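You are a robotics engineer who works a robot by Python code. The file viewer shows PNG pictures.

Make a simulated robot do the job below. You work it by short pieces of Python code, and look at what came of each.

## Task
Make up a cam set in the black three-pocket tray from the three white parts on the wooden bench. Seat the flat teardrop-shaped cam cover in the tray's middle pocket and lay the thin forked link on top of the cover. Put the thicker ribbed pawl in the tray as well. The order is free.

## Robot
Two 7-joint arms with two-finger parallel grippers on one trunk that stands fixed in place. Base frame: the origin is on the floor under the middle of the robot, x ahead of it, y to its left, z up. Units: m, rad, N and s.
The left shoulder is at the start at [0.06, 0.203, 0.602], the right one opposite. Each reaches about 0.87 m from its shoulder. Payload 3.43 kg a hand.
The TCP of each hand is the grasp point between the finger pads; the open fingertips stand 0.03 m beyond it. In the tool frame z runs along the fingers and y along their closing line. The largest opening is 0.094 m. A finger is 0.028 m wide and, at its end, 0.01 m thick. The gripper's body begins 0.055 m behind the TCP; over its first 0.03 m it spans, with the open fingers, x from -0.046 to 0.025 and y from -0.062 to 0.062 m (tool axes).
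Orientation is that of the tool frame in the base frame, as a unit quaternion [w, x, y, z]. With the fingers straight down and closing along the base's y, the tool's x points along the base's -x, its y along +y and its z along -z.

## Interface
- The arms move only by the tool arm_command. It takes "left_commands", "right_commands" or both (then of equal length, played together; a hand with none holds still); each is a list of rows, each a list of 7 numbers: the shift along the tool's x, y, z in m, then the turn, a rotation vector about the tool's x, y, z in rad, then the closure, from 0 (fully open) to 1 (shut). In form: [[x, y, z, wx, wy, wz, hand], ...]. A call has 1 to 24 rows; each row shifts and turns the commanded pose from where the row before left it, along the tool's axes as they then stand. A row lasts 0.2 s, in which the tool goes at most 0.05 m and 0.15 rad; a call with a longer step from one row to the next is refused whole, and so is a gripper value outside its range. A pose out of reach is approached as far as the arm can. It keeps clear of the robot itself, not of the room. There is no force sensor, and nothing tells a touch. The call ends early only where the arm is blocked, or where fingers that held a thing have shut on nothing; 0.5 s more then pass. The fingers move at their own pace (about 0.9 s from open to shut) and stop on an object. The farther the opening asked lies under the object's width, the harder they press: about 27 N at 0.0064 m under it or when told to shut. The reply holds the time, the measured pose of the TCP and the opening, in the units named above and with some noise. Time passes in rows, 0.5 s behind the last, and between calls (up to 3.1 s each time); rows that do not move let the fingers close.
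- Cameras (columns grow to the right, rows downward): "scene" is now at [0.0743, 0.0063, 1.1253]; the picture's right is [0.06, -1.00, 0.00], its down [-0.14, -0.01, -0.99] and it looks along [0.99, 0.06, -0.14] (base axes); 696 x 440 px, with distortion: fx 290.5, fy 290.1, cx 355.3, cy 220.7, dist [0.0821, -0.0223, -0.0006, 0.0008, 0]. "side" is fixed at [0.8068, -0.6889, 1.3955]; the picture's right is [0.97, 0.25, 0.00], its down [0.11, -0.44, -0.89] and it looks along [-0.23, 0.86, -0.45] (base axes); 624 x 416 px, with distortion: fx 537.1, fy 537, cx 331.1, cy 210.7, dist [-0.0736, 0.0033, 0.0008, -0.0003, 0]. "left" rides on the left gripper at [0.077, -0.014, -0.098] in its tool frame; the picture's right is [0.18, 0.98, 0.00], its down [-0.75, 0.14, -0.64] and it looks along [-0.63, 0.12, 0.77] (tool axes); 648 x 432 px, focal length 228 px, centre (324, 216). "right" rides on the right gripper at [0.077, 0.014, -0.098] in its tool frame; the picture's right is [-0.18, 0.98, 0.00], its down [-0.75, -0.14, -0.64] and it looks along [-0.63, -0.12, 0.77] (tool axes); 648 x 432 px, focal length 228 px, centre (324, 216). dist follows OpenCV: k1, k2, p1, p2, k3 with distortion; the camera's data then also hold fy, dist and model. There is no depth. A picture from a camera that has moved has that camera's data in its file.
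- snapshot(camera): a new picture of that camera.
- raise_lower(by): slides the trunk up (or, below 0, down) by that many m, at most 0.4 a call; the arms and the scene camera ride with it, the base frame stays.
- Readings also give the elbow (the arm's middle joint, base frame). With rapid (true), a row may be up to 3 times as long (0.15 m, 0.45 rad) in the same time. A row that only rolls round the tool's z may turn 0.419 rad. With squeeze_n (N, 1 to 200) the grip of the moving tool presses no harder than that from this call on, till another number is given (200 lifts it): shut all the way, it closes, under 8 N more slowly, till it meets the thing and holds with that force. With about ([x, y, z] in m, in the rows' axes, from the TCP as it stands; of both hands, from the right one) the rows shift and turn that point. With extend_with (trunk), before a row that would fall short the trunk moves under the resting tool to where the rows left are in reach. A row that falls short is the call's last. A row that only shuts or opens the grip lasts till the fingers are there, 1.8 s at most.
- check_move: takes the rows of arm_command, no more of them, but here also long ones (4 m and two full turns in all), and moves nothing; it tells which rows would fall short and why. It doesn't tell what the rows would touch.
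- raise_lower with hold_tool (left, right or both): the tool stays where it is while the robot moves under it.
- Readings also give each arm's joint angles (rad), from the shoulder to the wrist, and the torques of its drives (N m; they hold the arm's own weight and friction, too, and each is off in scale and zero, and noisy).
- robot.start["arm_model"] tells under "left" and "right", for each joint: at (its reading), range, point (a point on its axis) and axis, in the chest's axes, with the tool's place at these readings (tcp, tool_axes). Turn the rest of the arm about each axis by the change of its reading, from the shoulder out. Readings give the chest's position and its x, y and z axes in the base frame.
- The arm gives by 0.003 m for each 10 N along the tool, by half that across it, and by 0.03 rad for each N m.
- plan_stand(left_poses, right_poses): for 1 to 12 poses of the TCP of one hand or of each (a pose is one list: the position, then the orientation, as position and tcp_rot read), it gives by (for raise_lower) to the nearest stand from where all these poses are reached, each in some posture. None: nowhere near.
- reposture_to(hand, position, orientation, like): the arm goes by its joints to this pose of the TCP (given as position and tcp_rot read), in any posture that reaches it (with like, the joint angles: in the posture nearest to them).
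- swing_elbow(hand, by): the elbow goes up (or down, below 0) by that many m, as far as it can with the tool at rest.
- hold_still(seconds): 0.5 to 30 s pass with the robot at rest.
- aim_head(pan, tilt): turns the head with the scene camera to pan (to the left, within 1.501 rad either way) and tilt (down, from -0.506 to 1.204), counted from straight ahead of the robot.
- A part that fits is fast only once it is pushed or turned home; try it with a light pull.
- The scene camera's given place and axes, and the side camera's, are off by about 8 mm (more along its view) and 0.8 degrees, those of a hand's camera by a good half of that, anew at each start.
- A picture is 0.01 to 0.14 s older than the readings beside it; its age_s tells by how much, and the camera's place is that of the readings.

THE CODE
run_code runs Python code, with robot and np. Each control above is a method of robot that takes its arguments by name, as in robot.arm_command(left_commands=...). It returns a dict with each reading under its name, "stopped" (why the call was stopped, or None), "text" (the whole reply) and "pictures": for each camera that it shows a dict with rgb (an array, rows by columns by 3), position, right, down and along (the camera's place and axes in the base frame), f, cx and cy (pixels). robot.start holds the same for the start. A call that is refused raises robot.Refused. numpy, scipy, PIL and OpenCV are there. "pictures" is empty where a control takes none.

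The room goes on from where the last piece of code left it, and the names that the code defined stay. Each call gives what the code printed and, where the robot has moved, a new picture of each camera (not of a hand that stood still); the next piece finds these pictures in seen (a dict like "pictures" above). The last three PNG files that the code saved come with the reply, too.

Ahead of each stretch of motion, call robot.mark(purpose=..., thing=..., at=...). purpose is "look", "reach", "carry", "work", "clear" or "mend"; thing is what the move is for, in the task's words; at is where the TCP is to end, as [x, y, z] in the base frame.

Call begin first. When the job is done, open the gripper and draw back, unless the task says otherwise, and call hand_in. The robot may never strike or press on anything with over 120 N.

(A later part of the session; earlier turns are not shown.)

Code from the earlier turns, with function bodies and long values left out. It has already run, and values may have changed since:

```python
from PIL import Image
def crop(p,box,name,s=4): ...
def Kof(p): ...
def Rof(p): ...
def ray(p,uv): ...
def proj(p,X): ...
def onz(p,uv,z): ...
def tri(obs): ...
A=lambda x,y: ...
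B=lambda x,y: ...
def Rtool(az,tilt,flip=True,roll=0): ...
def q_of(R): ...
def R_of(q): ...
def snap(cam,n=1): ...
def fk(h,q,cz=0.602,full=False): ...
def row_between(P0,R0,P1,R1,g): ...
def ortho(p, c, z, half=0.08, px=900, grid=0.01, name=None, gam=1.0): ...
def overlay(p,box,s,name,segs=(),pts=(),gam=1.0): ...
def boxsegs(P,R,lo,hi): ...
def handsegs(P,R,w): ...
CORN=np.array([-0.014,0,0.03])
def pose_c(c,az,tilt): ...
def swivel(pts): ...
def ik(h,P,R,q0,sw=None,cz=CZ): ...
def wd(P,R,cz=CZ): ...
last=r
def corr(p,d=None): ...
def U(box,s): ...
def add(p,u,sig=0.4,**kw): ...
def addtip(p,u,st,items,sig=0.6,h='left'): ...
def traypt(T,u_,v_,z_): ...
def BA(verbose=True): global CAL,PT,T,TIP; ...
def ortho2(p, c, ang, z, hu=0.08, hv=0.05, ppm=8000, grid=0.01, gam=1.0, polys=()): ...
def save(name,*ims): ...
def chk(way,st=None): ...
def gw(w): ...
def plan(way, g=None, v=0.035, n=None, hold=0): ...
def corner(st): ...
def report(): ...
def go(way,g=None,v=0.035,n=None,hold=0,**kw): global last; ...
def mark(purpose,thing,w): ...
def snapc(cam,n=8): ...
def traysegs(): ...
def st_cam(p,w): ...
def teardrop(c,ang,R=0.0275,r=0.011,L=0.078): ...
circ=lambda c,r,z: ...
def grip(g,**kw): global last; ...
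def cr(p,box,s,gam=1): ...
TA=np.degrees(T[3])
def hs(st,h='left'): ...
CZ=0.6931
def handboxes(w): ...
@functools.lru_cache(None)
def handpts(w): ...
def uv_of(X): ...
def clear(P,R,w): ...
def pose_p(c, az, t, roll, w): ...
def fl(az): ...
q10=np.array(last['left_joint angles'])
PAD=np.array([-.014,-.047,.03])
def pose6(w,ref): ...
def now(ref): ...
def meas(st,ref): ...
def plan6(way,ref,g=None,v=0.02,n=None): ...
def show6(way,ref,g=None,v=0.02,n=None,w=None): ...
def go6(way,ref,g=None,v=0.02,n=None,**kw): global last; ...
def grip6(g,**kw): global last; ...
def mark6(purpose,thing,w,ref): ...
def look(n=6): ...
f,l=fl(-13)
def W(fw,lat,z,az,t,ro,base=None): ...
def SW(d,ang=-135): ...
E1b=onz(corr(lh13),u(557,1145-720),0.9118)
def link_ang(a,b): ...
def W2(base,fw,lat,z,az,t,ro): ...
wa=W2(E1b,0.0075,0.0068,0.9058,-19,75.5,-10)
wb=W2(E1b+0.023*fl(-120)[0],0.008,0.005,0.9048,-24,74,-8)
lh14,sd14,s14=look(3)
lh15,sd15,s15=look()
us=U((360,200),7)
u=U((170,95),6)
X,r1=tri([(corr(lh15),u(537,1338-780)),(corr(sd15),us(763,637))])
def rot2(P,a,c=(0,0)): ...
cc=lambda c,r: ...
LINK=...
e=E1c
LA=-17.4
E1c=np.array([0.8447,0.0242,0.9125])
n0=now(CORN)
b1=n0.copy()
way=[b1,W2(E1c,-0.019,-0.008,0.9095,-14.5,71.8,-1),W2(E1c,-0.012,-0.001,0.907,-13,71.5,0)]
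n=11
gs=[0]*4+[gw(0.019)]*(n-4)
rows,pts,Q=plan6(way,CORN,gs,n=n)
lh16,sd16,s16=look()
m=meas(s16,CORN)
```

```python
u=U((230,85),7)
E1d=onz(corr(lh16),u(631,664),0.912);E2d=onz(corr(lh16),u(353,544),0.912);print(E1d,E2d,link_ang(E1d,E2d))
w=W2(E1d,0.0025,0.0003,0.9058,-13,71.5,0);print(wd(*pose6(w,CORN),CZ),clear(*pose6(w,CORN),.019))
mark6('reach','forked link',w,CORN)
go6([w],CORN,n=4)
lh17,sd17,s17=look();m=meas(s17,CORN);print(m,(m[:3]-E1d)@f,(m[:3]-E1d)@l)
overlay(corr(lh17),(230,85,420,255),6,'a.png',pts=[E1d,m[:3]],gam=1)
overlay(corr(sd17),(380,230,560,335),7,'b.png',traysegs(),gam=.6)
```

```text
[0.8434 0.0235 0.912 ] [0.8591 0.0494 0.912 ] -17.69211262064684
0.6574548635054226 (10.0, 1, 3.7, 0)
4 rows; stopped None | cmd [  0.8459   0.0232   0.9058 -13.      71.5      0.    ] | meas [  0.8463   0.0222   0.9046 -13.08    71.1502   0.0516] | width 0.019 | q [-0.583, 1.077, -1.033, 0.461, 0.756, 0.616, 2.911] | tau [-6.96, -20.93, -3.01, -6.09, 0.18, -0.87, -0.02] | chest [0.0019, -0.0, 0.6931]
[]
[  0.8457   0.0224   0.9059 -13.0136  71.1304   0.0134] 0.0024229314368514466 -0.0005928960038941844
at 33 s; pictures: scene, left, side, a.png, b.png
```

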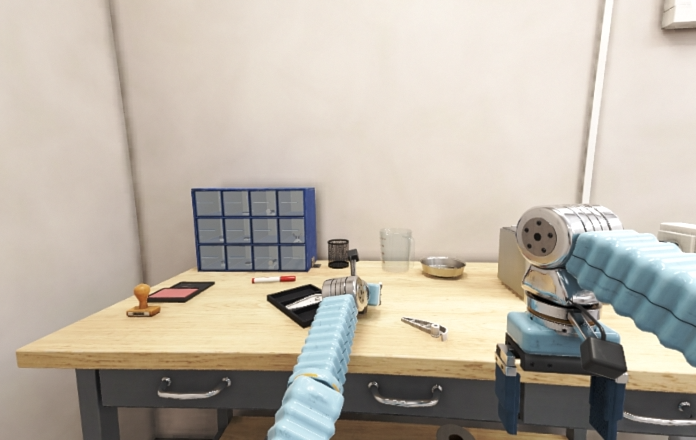

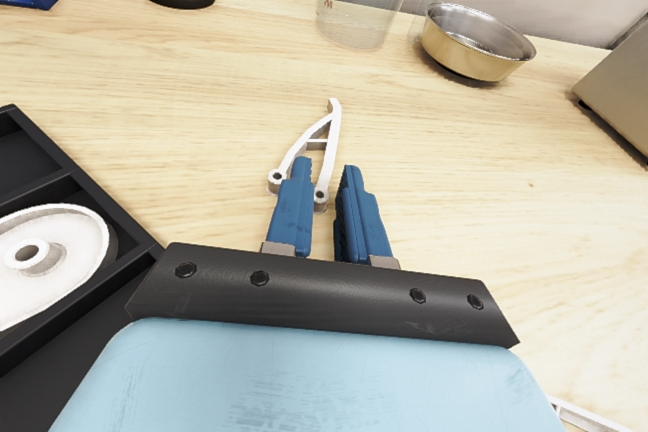

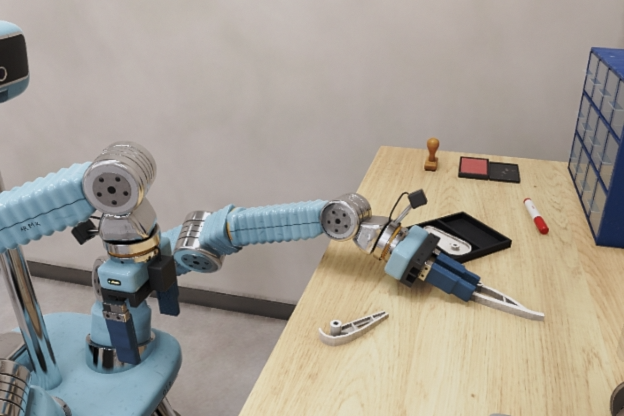

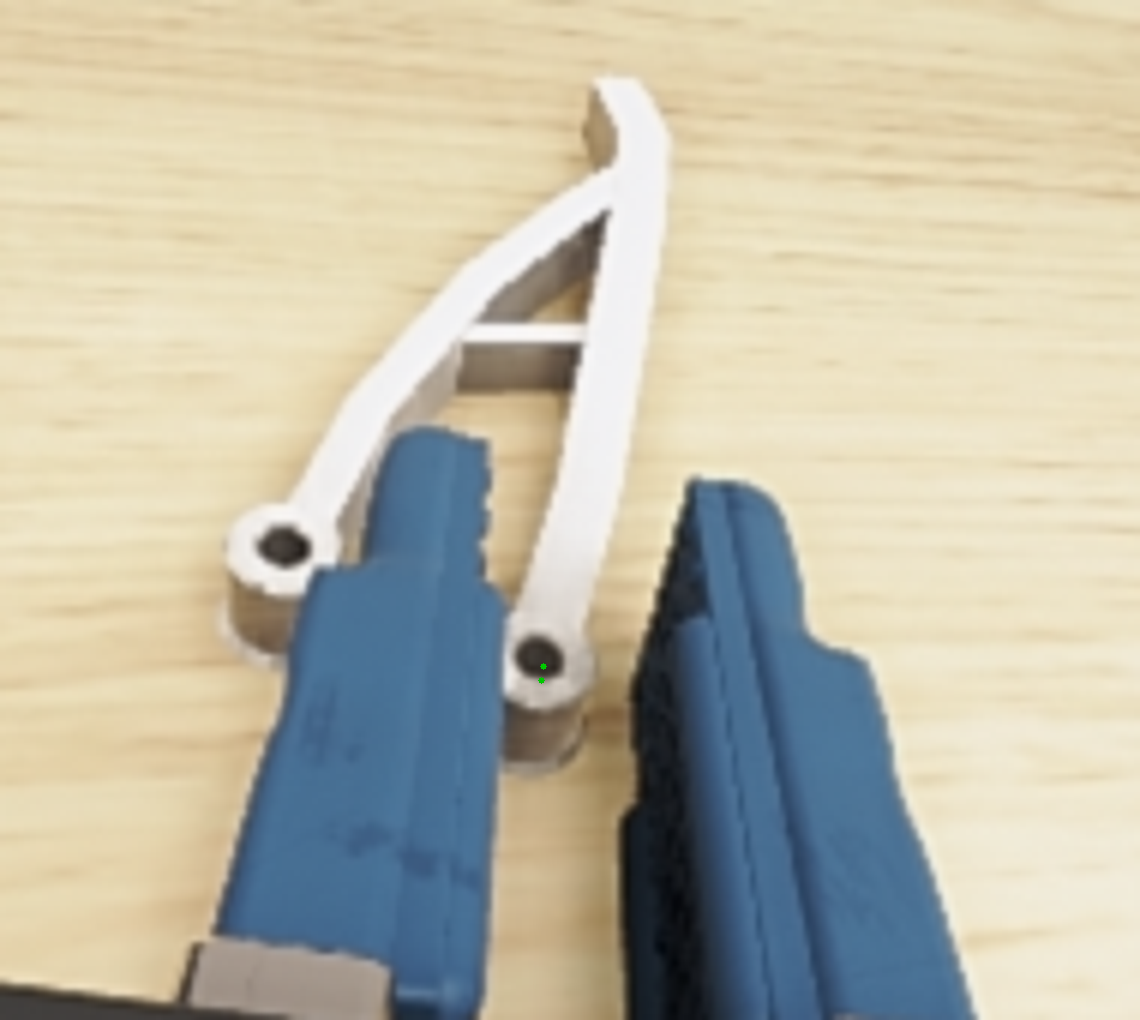

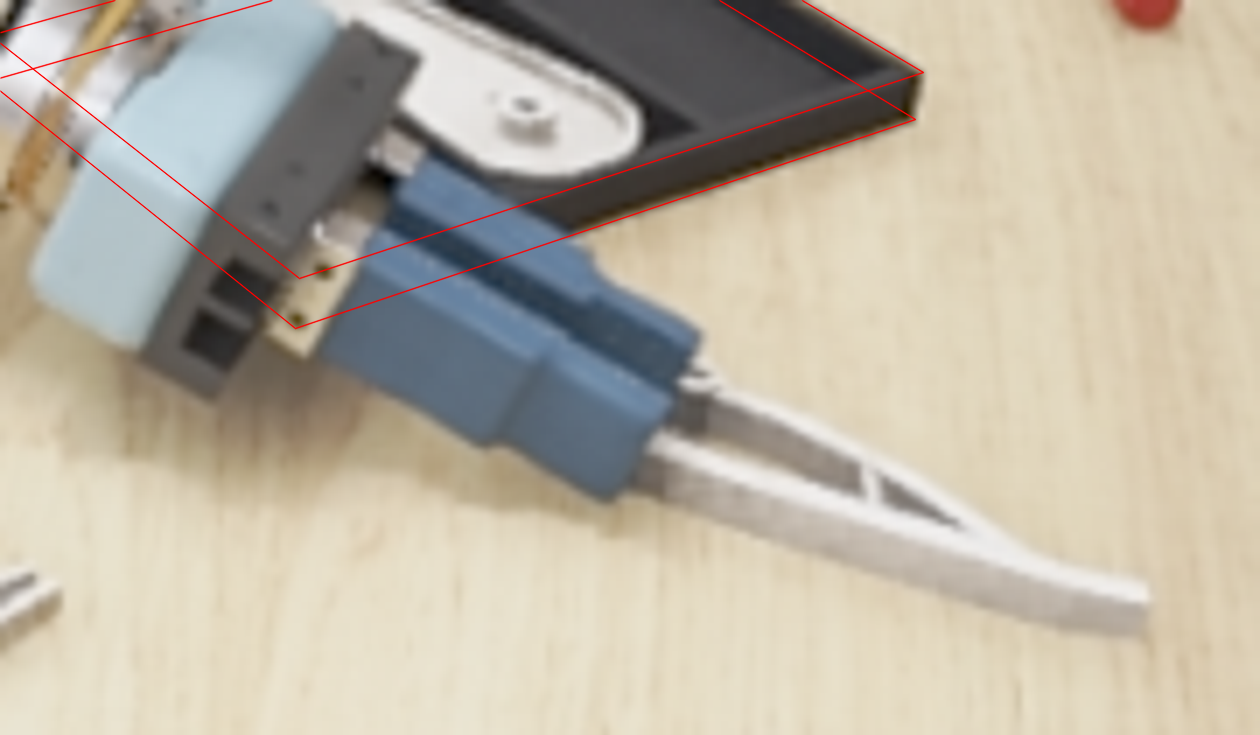

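```python
grip6(1.0)
lh18,sd18,s18=look(4);m18=meas(s18,CORN);print(m18)
assert 0.008<last['left_width']<0.014
pl=traypt(T,-0.052,-0.011,0.015)
mark6('carry','forked link',[*pl,-47,71.5,0],CORN)
go6([W2(E1d,-0.004,0,0.915,-13.3,71.5,0),W2(E1d,-0.03,0.0,0.937,-15,71.5,0)],CORN,n=6)
lh19,sd19,s19=look();print(meas(s19,CORN))
Image.fromarray(np.hstack([cr(p,(255,85,375,235),5) for p in (lh17,lh18,lh19)])).save('a.png')
save('b.png',cr(sd19,(380,220,560,335),7))
```

```text
width 0.012 None
[  0.8456   0.0223   0.9062 -12.8937  71.6267   0.262 ]
6 rows; stopped None | cmd [  0.8145   0.0312   0.937  -15.      71.5      0.    ] | meas [  0.8125   0.0291   0.9383 -14.675   71.5052   0.3277] | width 0.012 | q [-0.703, 0.927, -0.995, 0.698, 0.754, 0.569, 2.765] | tau [-6.22, -18.22, -3.62, -6.7, 0.14, -0.77, 0.0] | chest [0.0016, -0.0001, 0.6931]
[]
[  0.8142   0.0312   0.9378 -14.5955  71.4588   0.2775]
at 35 s; pictures: scene, left, side, a.png, b.png
```

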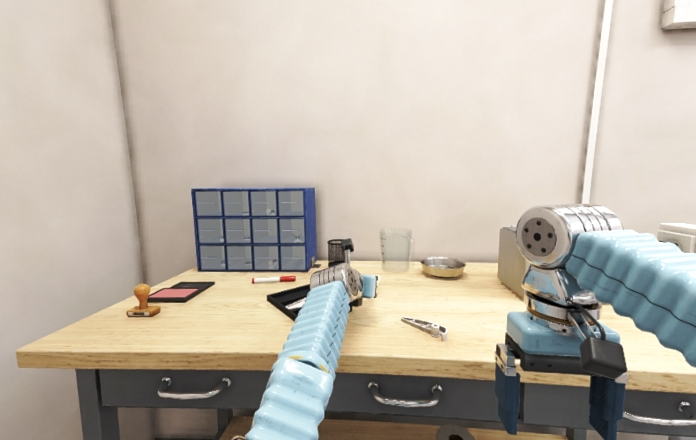

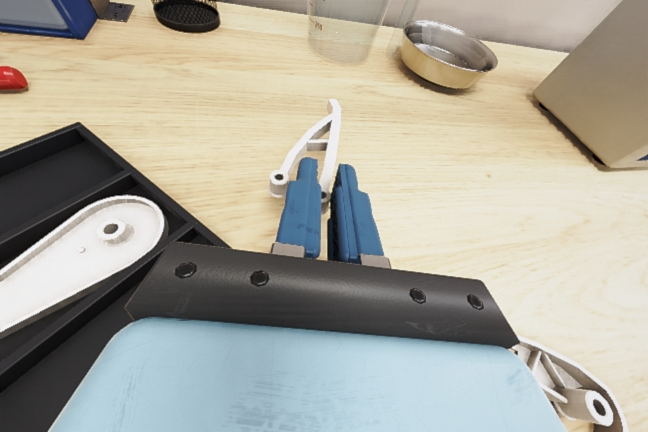

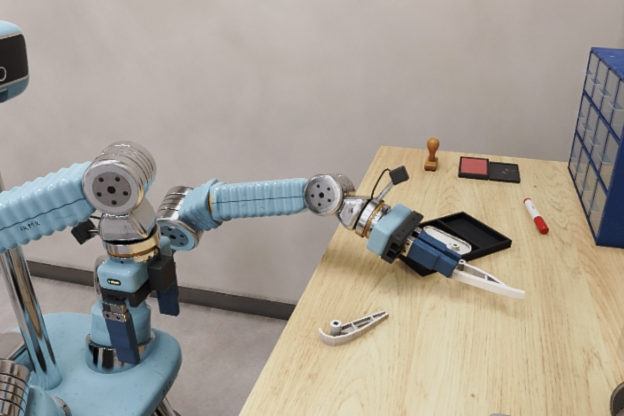

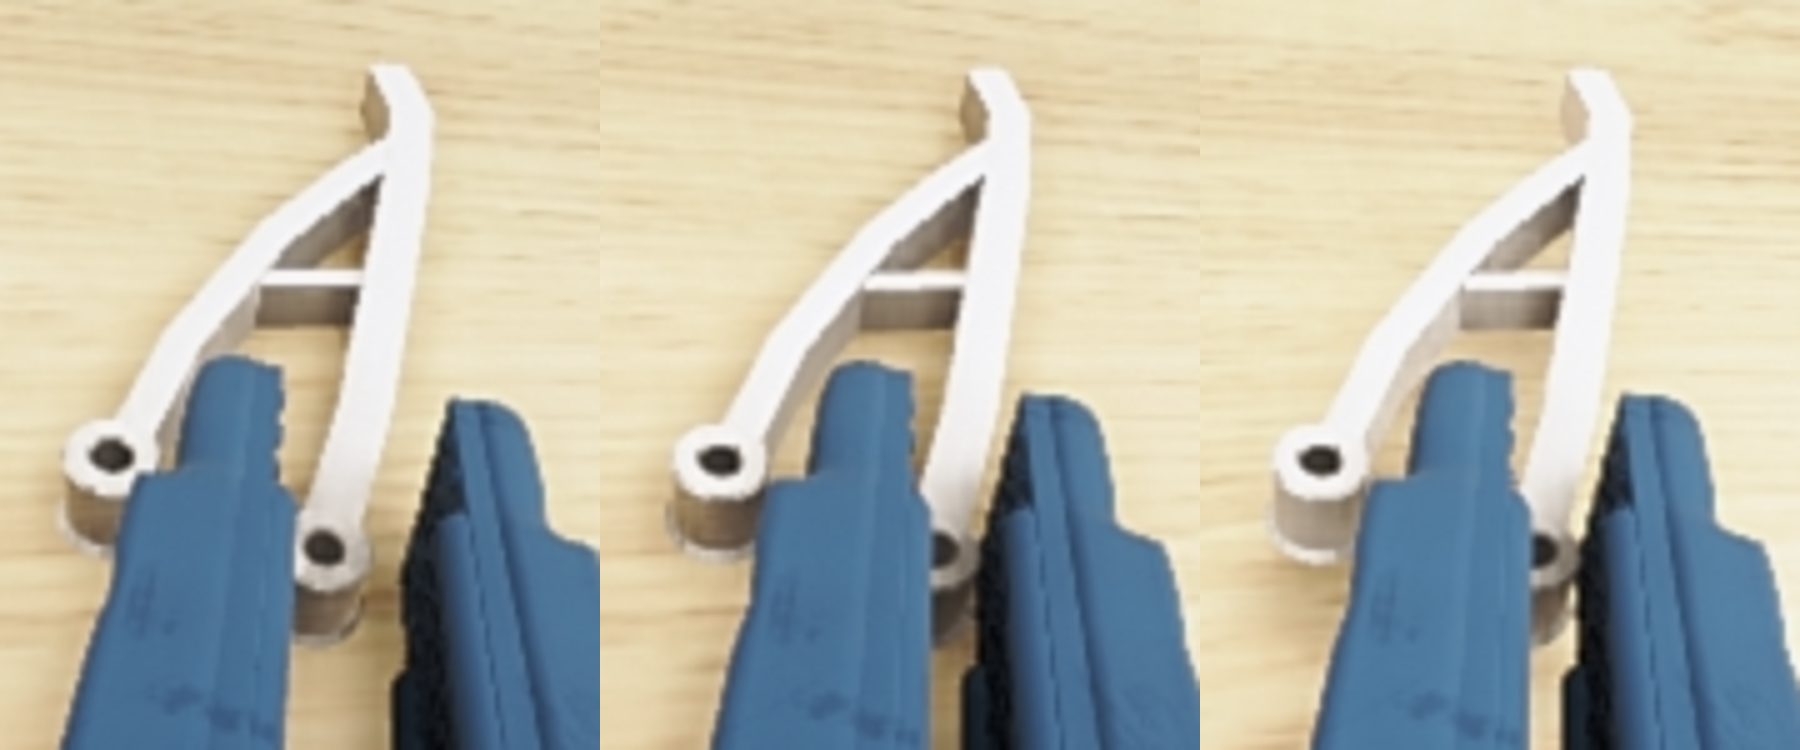

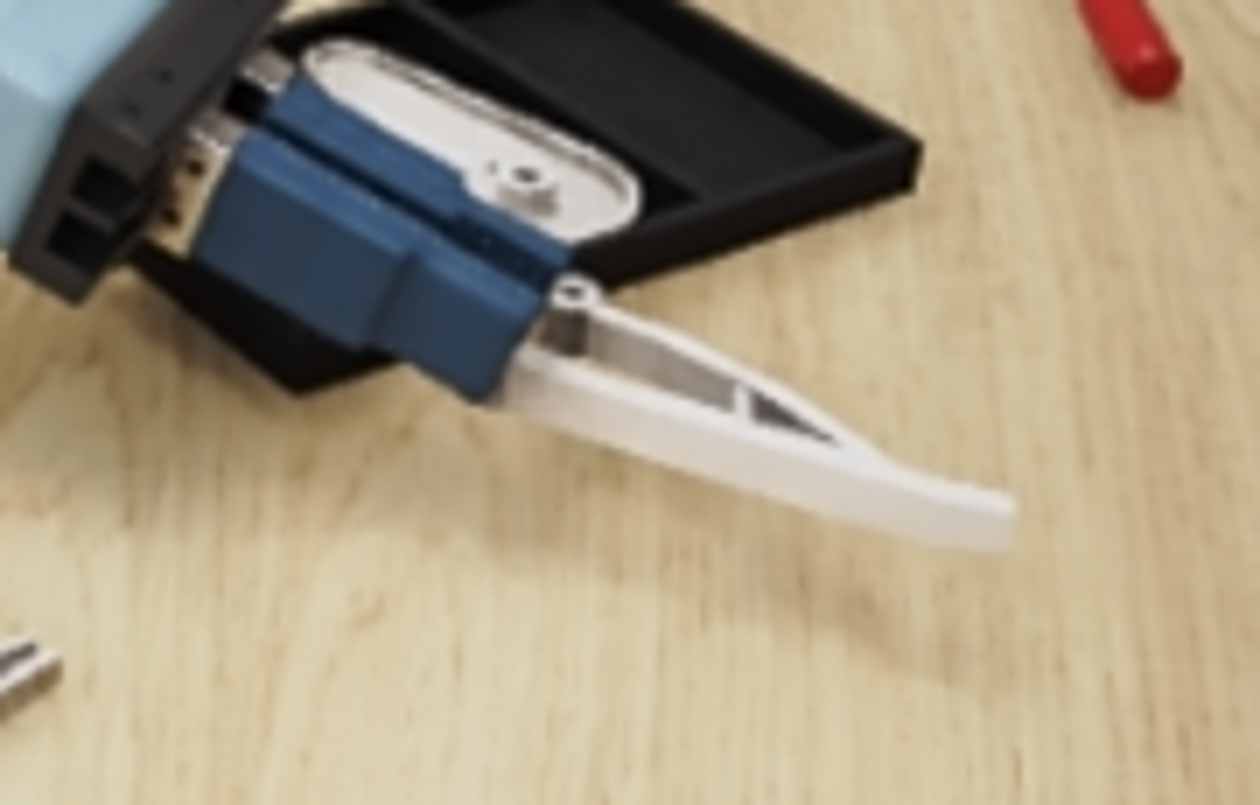

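```python
u=U((255,85),5)
E1e=onz(corr(lh18),u(938-600,551),0.912);E2e=onz(corr(lh18),u(719-600,461),0.912);print(E1e,E2e,link_ang(E1e,E2e))
LA=-17.3
save('a.png',*[ortho2(corr(p),E+0.05*fl(LA)[0],LA,z,0.075,0.025,9000,gam=2,polys=[q-[.05,0] for q in LINK]) for p,z,E in ((lh18,0.900,E1e),(lh18,0.9092,E1e),(sd16,0.900,E1e))])
polys=[rot2(q,-5,(-0.054,-0.0105)) for q in LINK]
rect2=[(-.0625,-.03),(.0608,-.03),(.0608,.0305),(-.0625,.0305)]
save('b.png',ortho2(corr(lh19),T[:2],TA,0.9098,0.075,0.04,8000,gam=1,polys=polys+[rect2,cc((.0298,.0005),.0072)]),ortho2(corr(lh19),T[:2],TA,0.914,0.075,0.04,8000,gam=.5,polys=[rect2,cc((.0298,.0005),.0072)]))
```

```text
[0.844  0.0219 0.912 ] [0.8597 0.0493 0.912 ] -16.39605676389747
at 35 s; pictures: a.png, b.png
```

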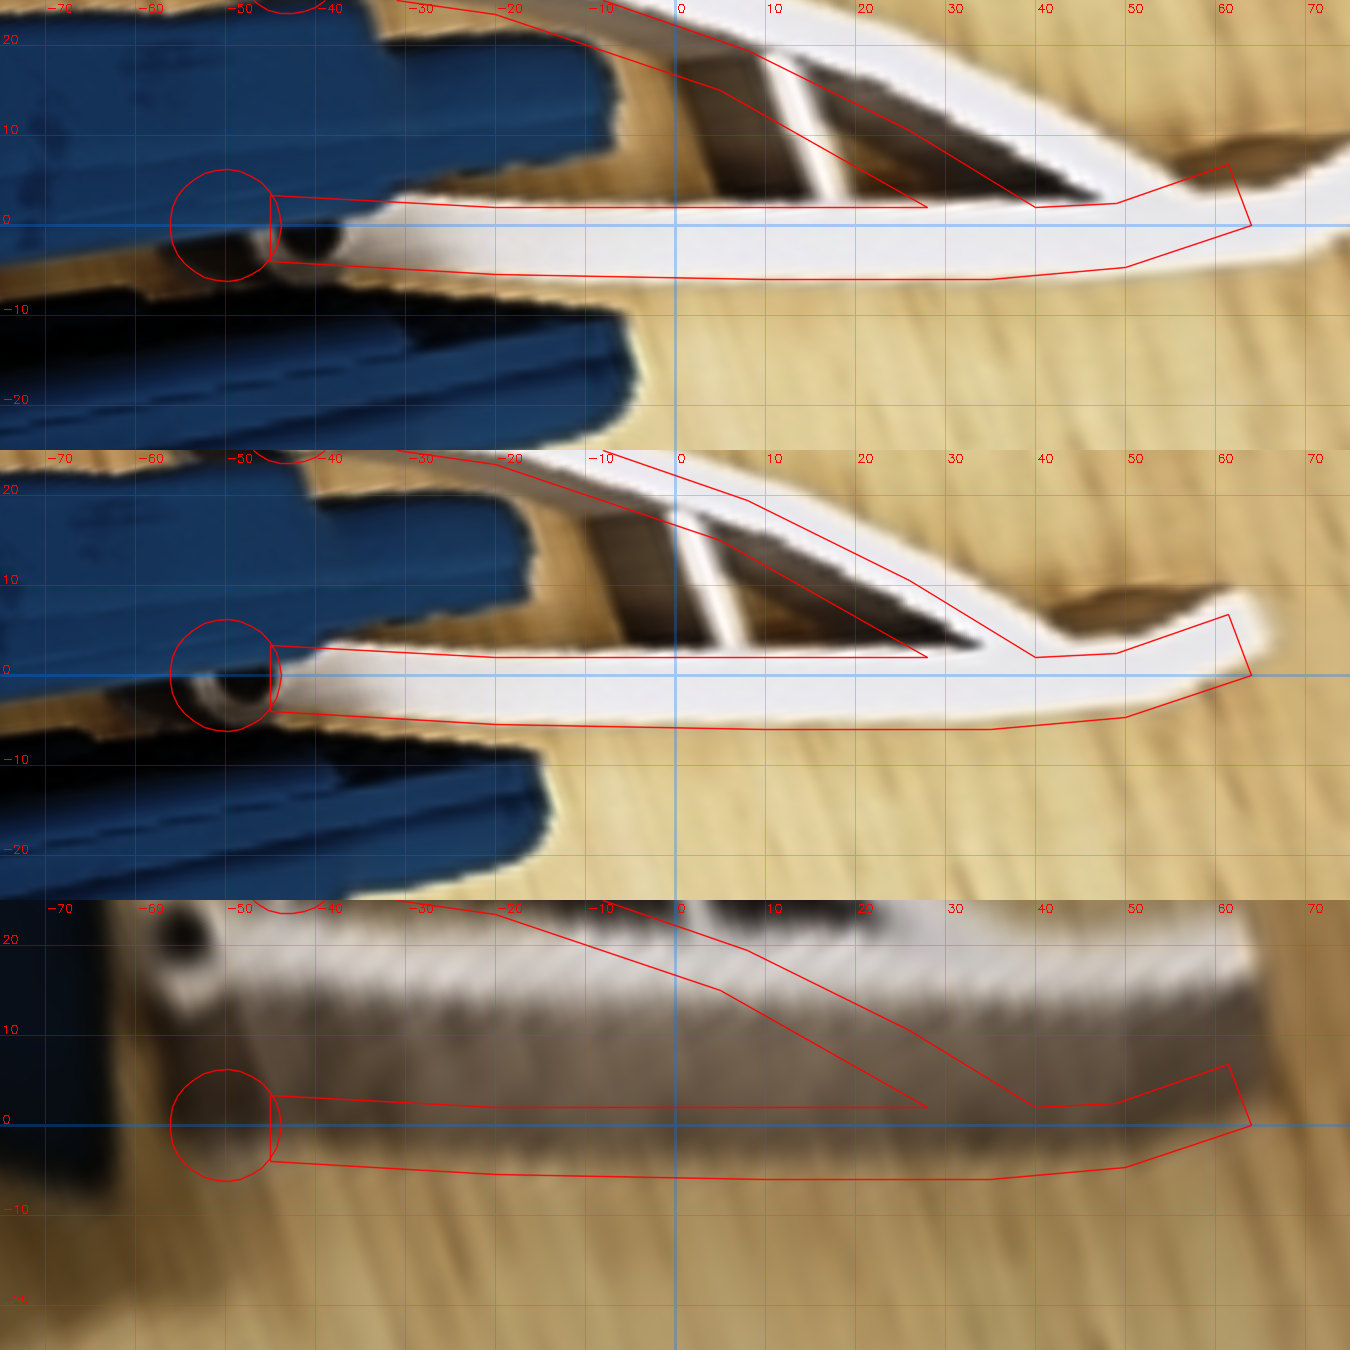

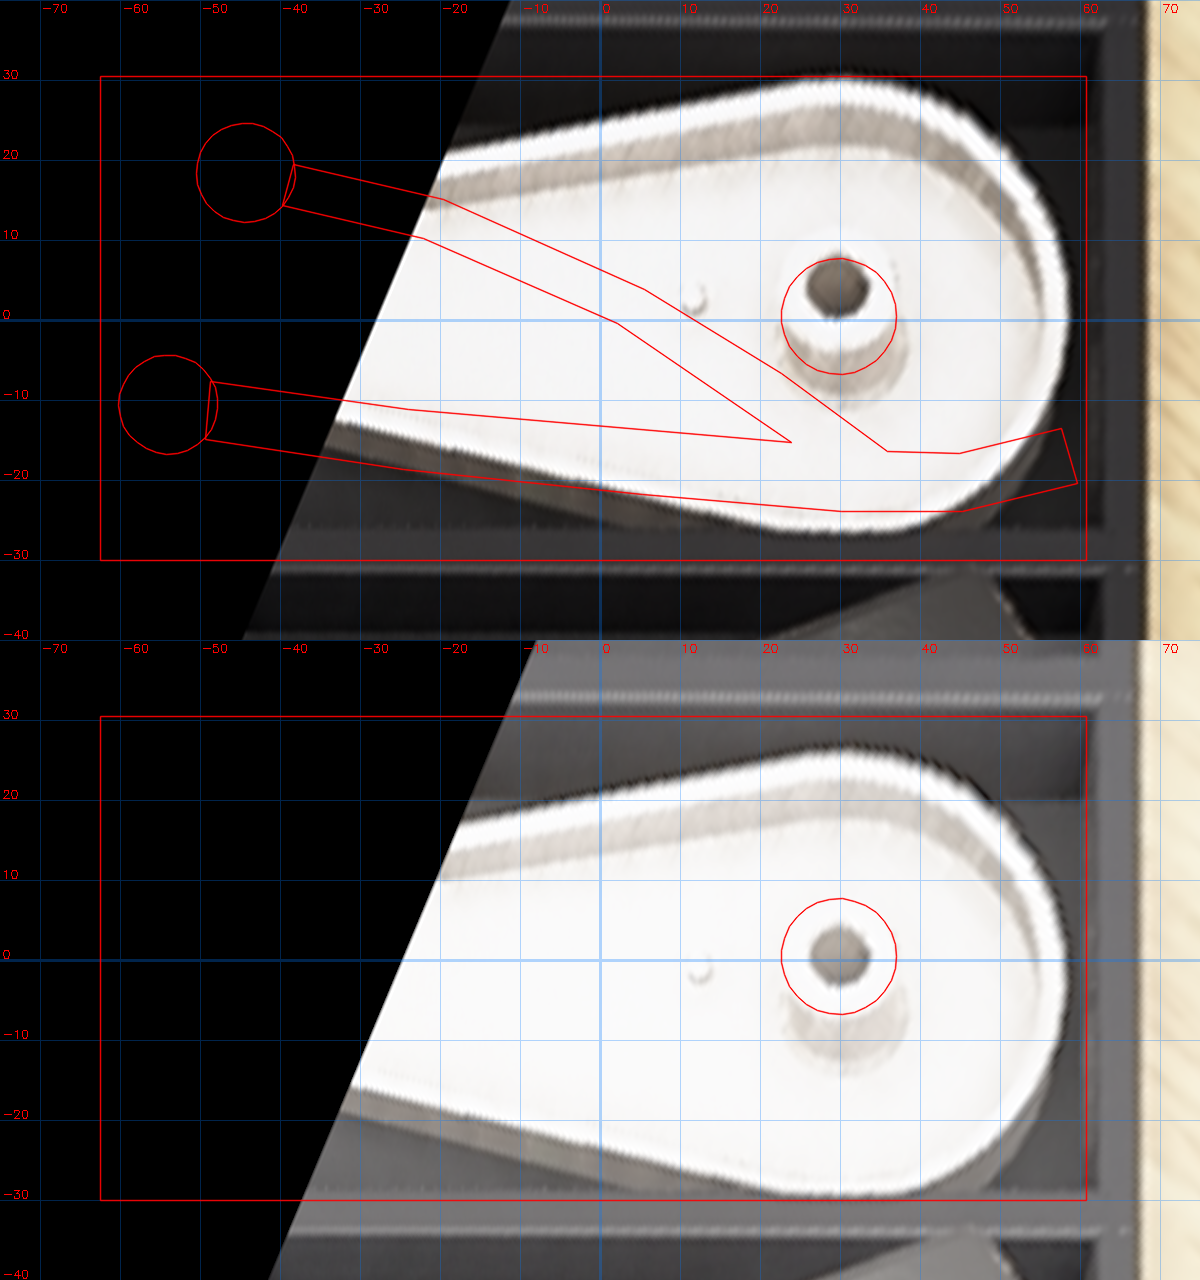

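```python
R18=R_of(s18['left_tcp_rot']);EYE=R18.T@(np.r_[E1e[:2],0.900]-s18['left_position']);print(EYE)   # bottom centre of the held eye
TAIL=R18.T@(np.r_[(E1e+0.1155*fl(-16.4)[0])[:2],0.900]-s18['left_position'])
def LW(u_,v_,z,az,t,ro=0.26): return [*traypt(T,u_,v_,0)[:2],z,az,t,ro]
way=[[0.775,0.15,0.932,-35,72.5,0],LW(-0.0535,-0.013,0.9255,-48.3,73.8,0.2),LW(-0.0547,-0.009,0.9178,-49.7,73.5)]
show6(way,EYE,v=0.028);print(wd(*pose6(LW(-0.0547,-0.009,0.910,-49.7,71.6),EYE),CZ))
mark6('carry','forked link',LW(-0.0547,-0.009,0.910,-49.7,71.6),EYE)
rows,pts,Q=plan6(way,EYE,v=0.028)
assert max(wd(*q,CZ) for q in Q)<0.659 and min(min(clear(*q,.012)[0::2]) for q in Q)>7
go6(way,EYE,v=0.028)
lh20,sd20,s20=look();m=meas(s20,EYE);mt=meas(s20,TAIL);print(m,uv_of(m[:3]),uv_of(mt[:3]),mt[2])
save('a.png',ortho2(corr(lh20),T[:2],TA,0.9142,0.08,0.04,9000,gam=.45,polys=[rect2,cc((.0298,.0005),.0072)]),ortho2(corr(sd20),T[:2],TA,0.9142,0.08,0.04,9000,gam=.5,polys=[rect2]))
```

```text
[-0.0203  0.0008  0.0306]
[  0.8119   0.0342   0.9309 -15.4914  71.5053   0.    ] 0.6432 (33.5, 0, 35.0, 0)
[  0.8091   0.044    0.9312 -16.9571  71.5313   0.    ] 0.6399 (28.6, 0, 35.2, 0)
[  0.8046   0.0595   0.9315 -19.3621  71.6023   0.    ] 0.6353 (22.8, 0, 35.4, 0)
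[  0.7984   0.0797   0.9318 -22.6217  71.7422   0.    ] 0.6309 (21.2, 0, 35.4, 0)
[  0.7909   0.1031   0.9319 -26.5788  71.9586   0.    ] 0.6282 (21.0, 0, 35.2, 0)
[  0.7826   0.1281   0.932  -30.9932  72.2353   0.    ] 0.6285 (20.7, 0, 34.9, 0)
[  0.7739   0.153    0.932  -35.5592  72.5411   0.0006] 0.6322 (23.8, 0, 34.4, 0)
[  0.7629   0.1786   0.9312 -40.2145  73.0662   0.0387] 0.6366 (23.2, 2, 32.7, 0)
[  0.7539   0.1998   0.9291 -44.3557  73.5647   0.1085] 0.6427 (21.1, 2, 29.8, 0)
[  0.75     0.2125   0.9265 -47.3888  73.784    0.1767] 0.65 (18.5, 2, 26.9, 0)
[  0.7507   0.2178   0.9216 -49.1376  73.6594   0.2328] 0.6554 (13.6, 2, 22.1, 0)
[  0.7519   0.2191   0.9178 -49.7     73.5      0.26  ] 0.6571 (9.8, 2, 18.6, 0)
every row is in reach
0.6578377757974584
12 rows; stopped None | cmd [  0.7519   0.2191   0.9178 -49.7     73.5      0.26  ] | meas [  0.7515   0.2175   0.9168 -49.4845  73.2006   0.1355] | width 0.012 | q [-0.019, 0.764, -0.473, 0.534, 1.176, 1.276, 1.899] | tau [-6.84, -19.39, 0.73, -6.47, 0.88, -0.34, 0.0] | chest [0.002, 0.0007, 0.6932]
[]
[  0.7516   0.2187   0.9169 -49.674   73.3473   0.0609] [-0.0546 -0.0095] [ 0.0602 -0.0219] 0.9204342383338577
at 38 s; pictures: scene, left, side, a.png
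```

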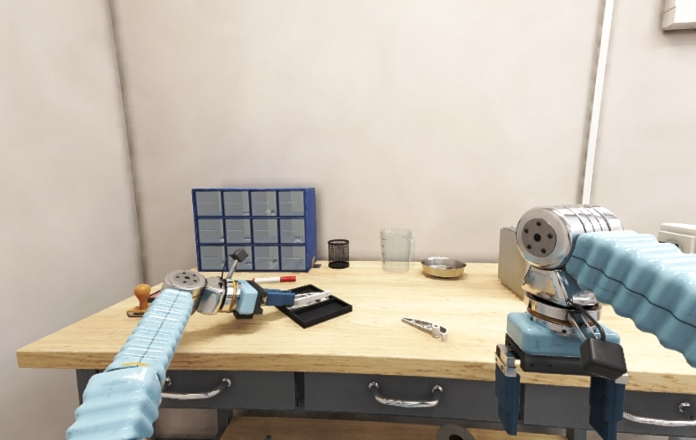

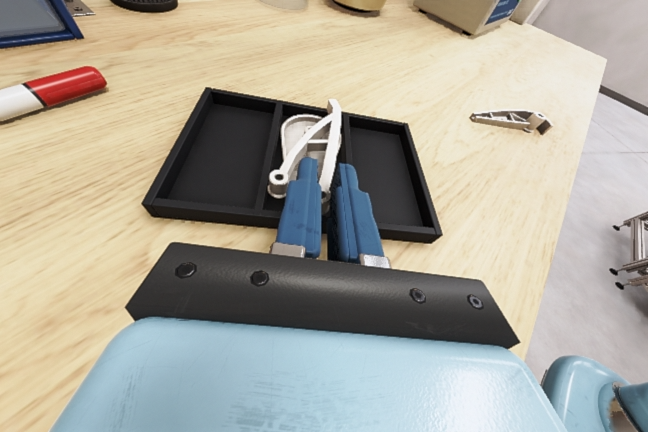

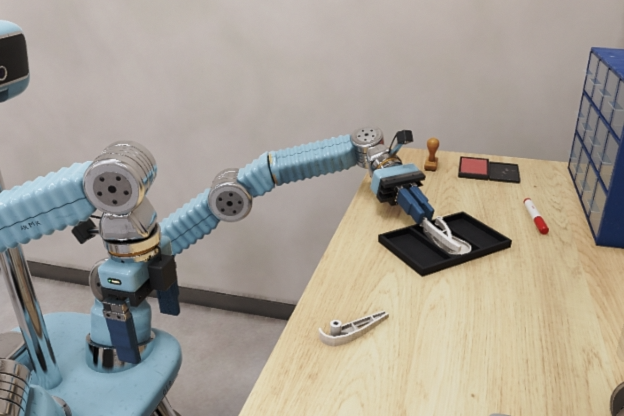

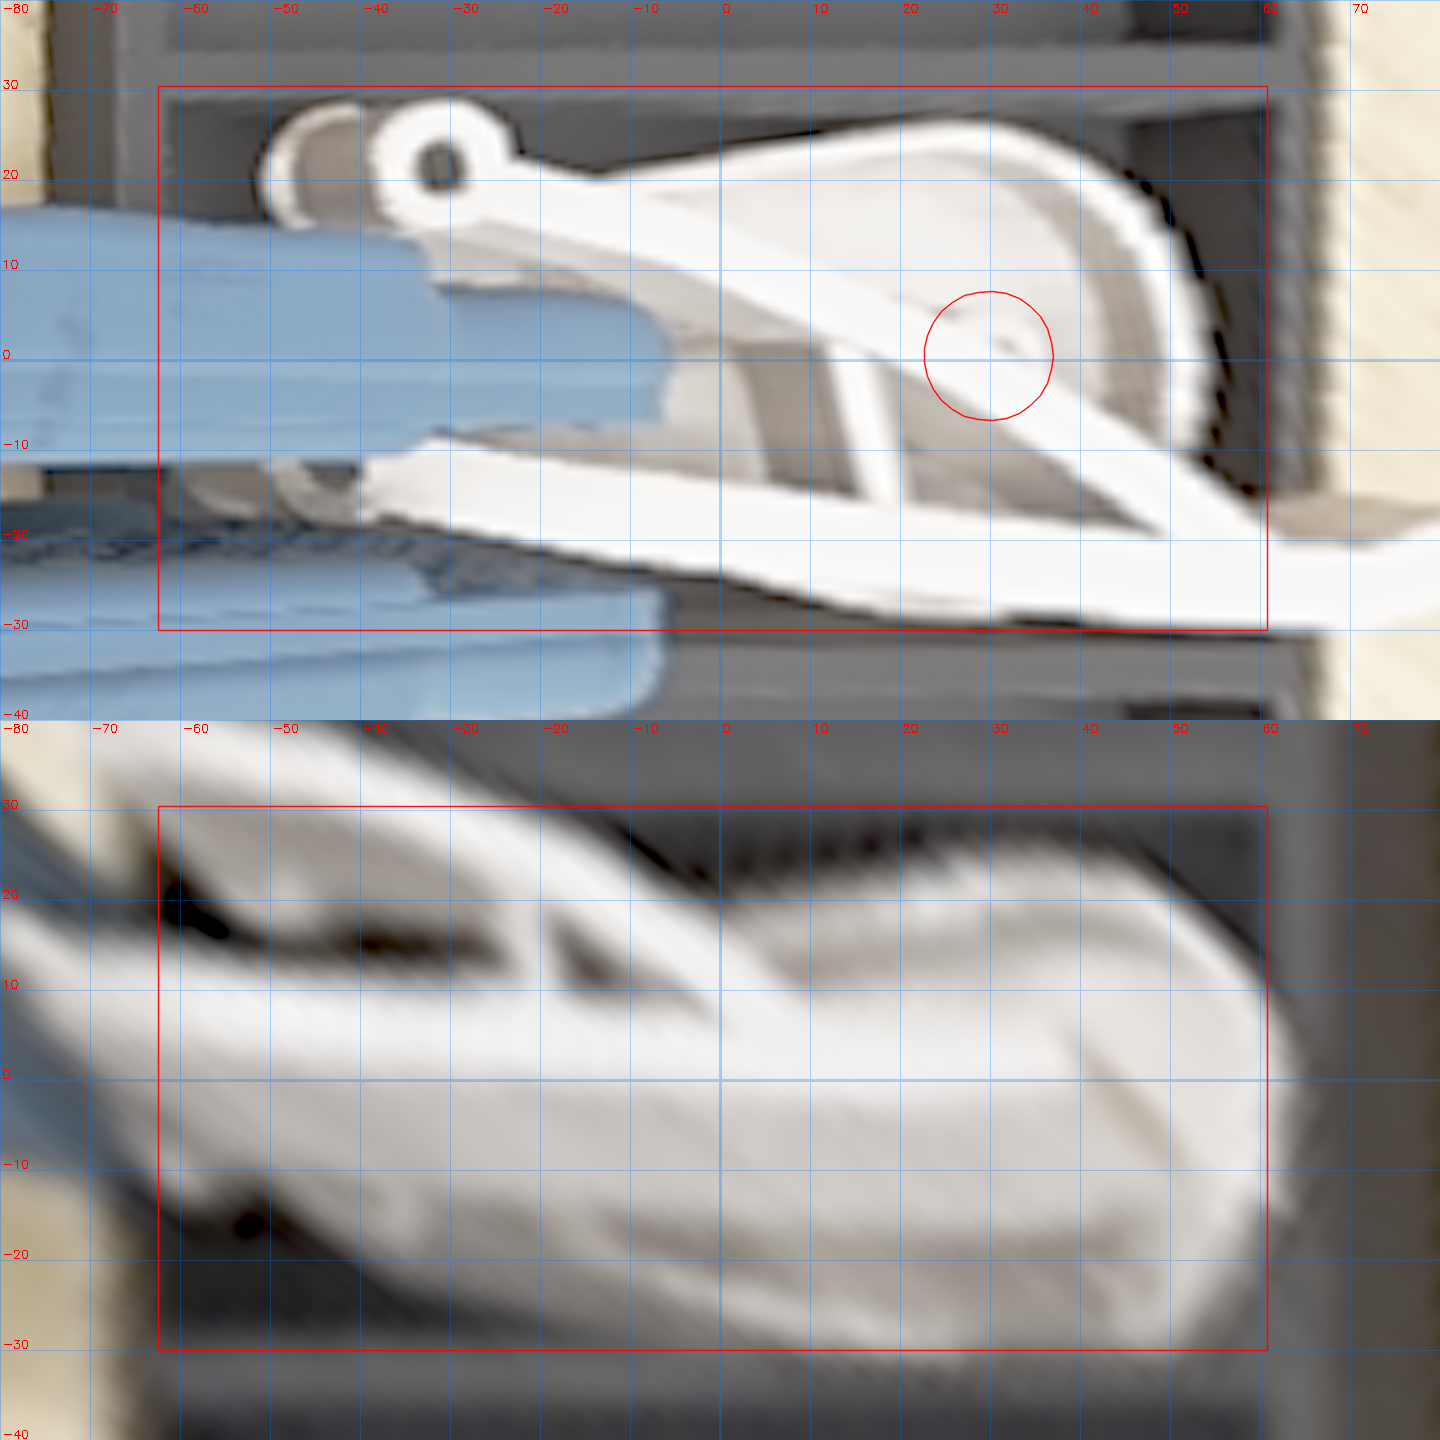

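```python
def pan(p,u_,v_,z,hu=0.02,hv=0.02,ppm=12000,gam=.5,polys=()):
    c=traypt(T,u_,v_,0);return ortho2(corr(p),c,TA,z,hu,hv,ppm,0.005,gam,[np.array(q)-[u_,v_] for q in polys])
def linkview(lh,sd,s,name):
    m=meas(s,EYE);mt=meas(s,TAIL);a=uv_of(m[:3]);b=uv_of(mt[:3]);ang=np.degrees(np.arctan2(*(b-a)[::-1]));print(m,a,b,mt[2],ang)
    lp=[rot2(q,ang,a) for q in LINK]
    save(name,np.hstack([pan(lh,-.055,.005,.9142,hv=.03,polys=[rect2]),pan(lh,-.055,.005,m[2],hv=.03,gam=.7,polys=lp),pan(lh,-.055,.005,m[2]+.012,hv=.03,gam=1,polys=lp)]),
         np.hstack([pan(lh,.055,-.02,mt[2],gam=1.5,polys=lp),pan(lh,.055,-.02,mt[2]+.0092,gam=1.5,polys=lp),pan(sd,.055,-.02,mt[2],gam=1.2,polys=lp)]))
linkview(lh20,sd20,s20,'a.png')
```

```text
[  0.7516   0.2187   0.9169 -49.674   73.3473   0.0609] [-0.0546 -0.0095] [ 0.0602 -0.0219] 0.9204342383338577 -6.148063500127479
at 38 s; pictures: a.png
```

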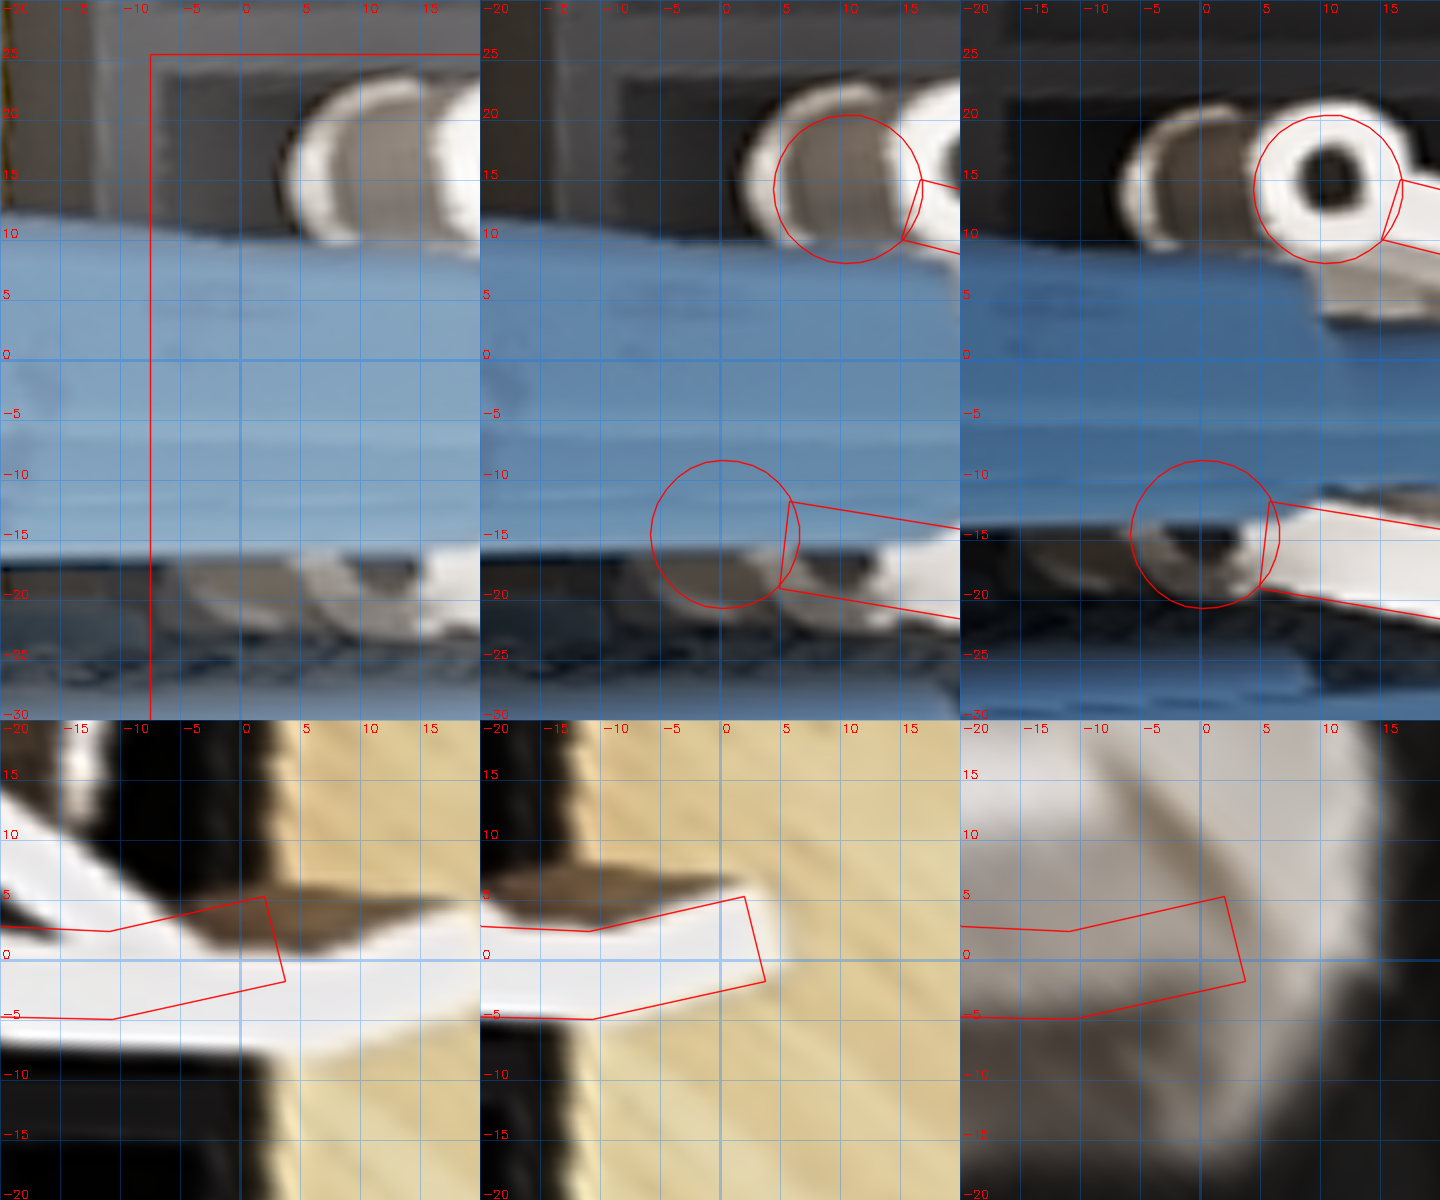

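```python
mark6('carry','forked link',LW(-0.0547,-0.0095,0.910,-49.9,71.6),EYE)
go6([LW(-0.0537,-0.0095,0.9155,-49.9,73.5),LW(-0.0537,-0.0095,0.9135,-49.9,73.5),LW(-0.0545,-0.0095,0.9122,-49.9,73.5)],EYE,n=4)
lh21,sd21,s21=look();linkview(lh21,sd21,s21,'a.png')
save('b.png',ortho2(corr(lh21),T[:2],TA,0.9142,0.08,0.04,9000,gam=.45,polys=[rect2,cc((.0298,.0005),.0072)]))
```

```text
4 rows; stopped None | cmd [  0.7516   0.2186   0.9122 -49.9     73.5      0.26  ] | meas [  0.7512   0.2177   0.9125 -49.5616  73.3846   0.1184] | width 0.012 | q [-0.028, 0.747, -0.469, 0.583, 1.178, 1.262, 1.869] | tau [-6.6, -19.61, 0.92, -6.45, 0.93, -0.27, -0.05] | chest [0.002, 0.0007, 0.6932]
[]
[  0.7521   0.2183   0.9125 -49.6104  73.4579   0.1063] [-0.054  -0.0094] [ 0.0608 -0.0217] 0.9162243451693085 -6.098949071749923
at 39 s; pictures: scene, left, side, a.png, b.png
```

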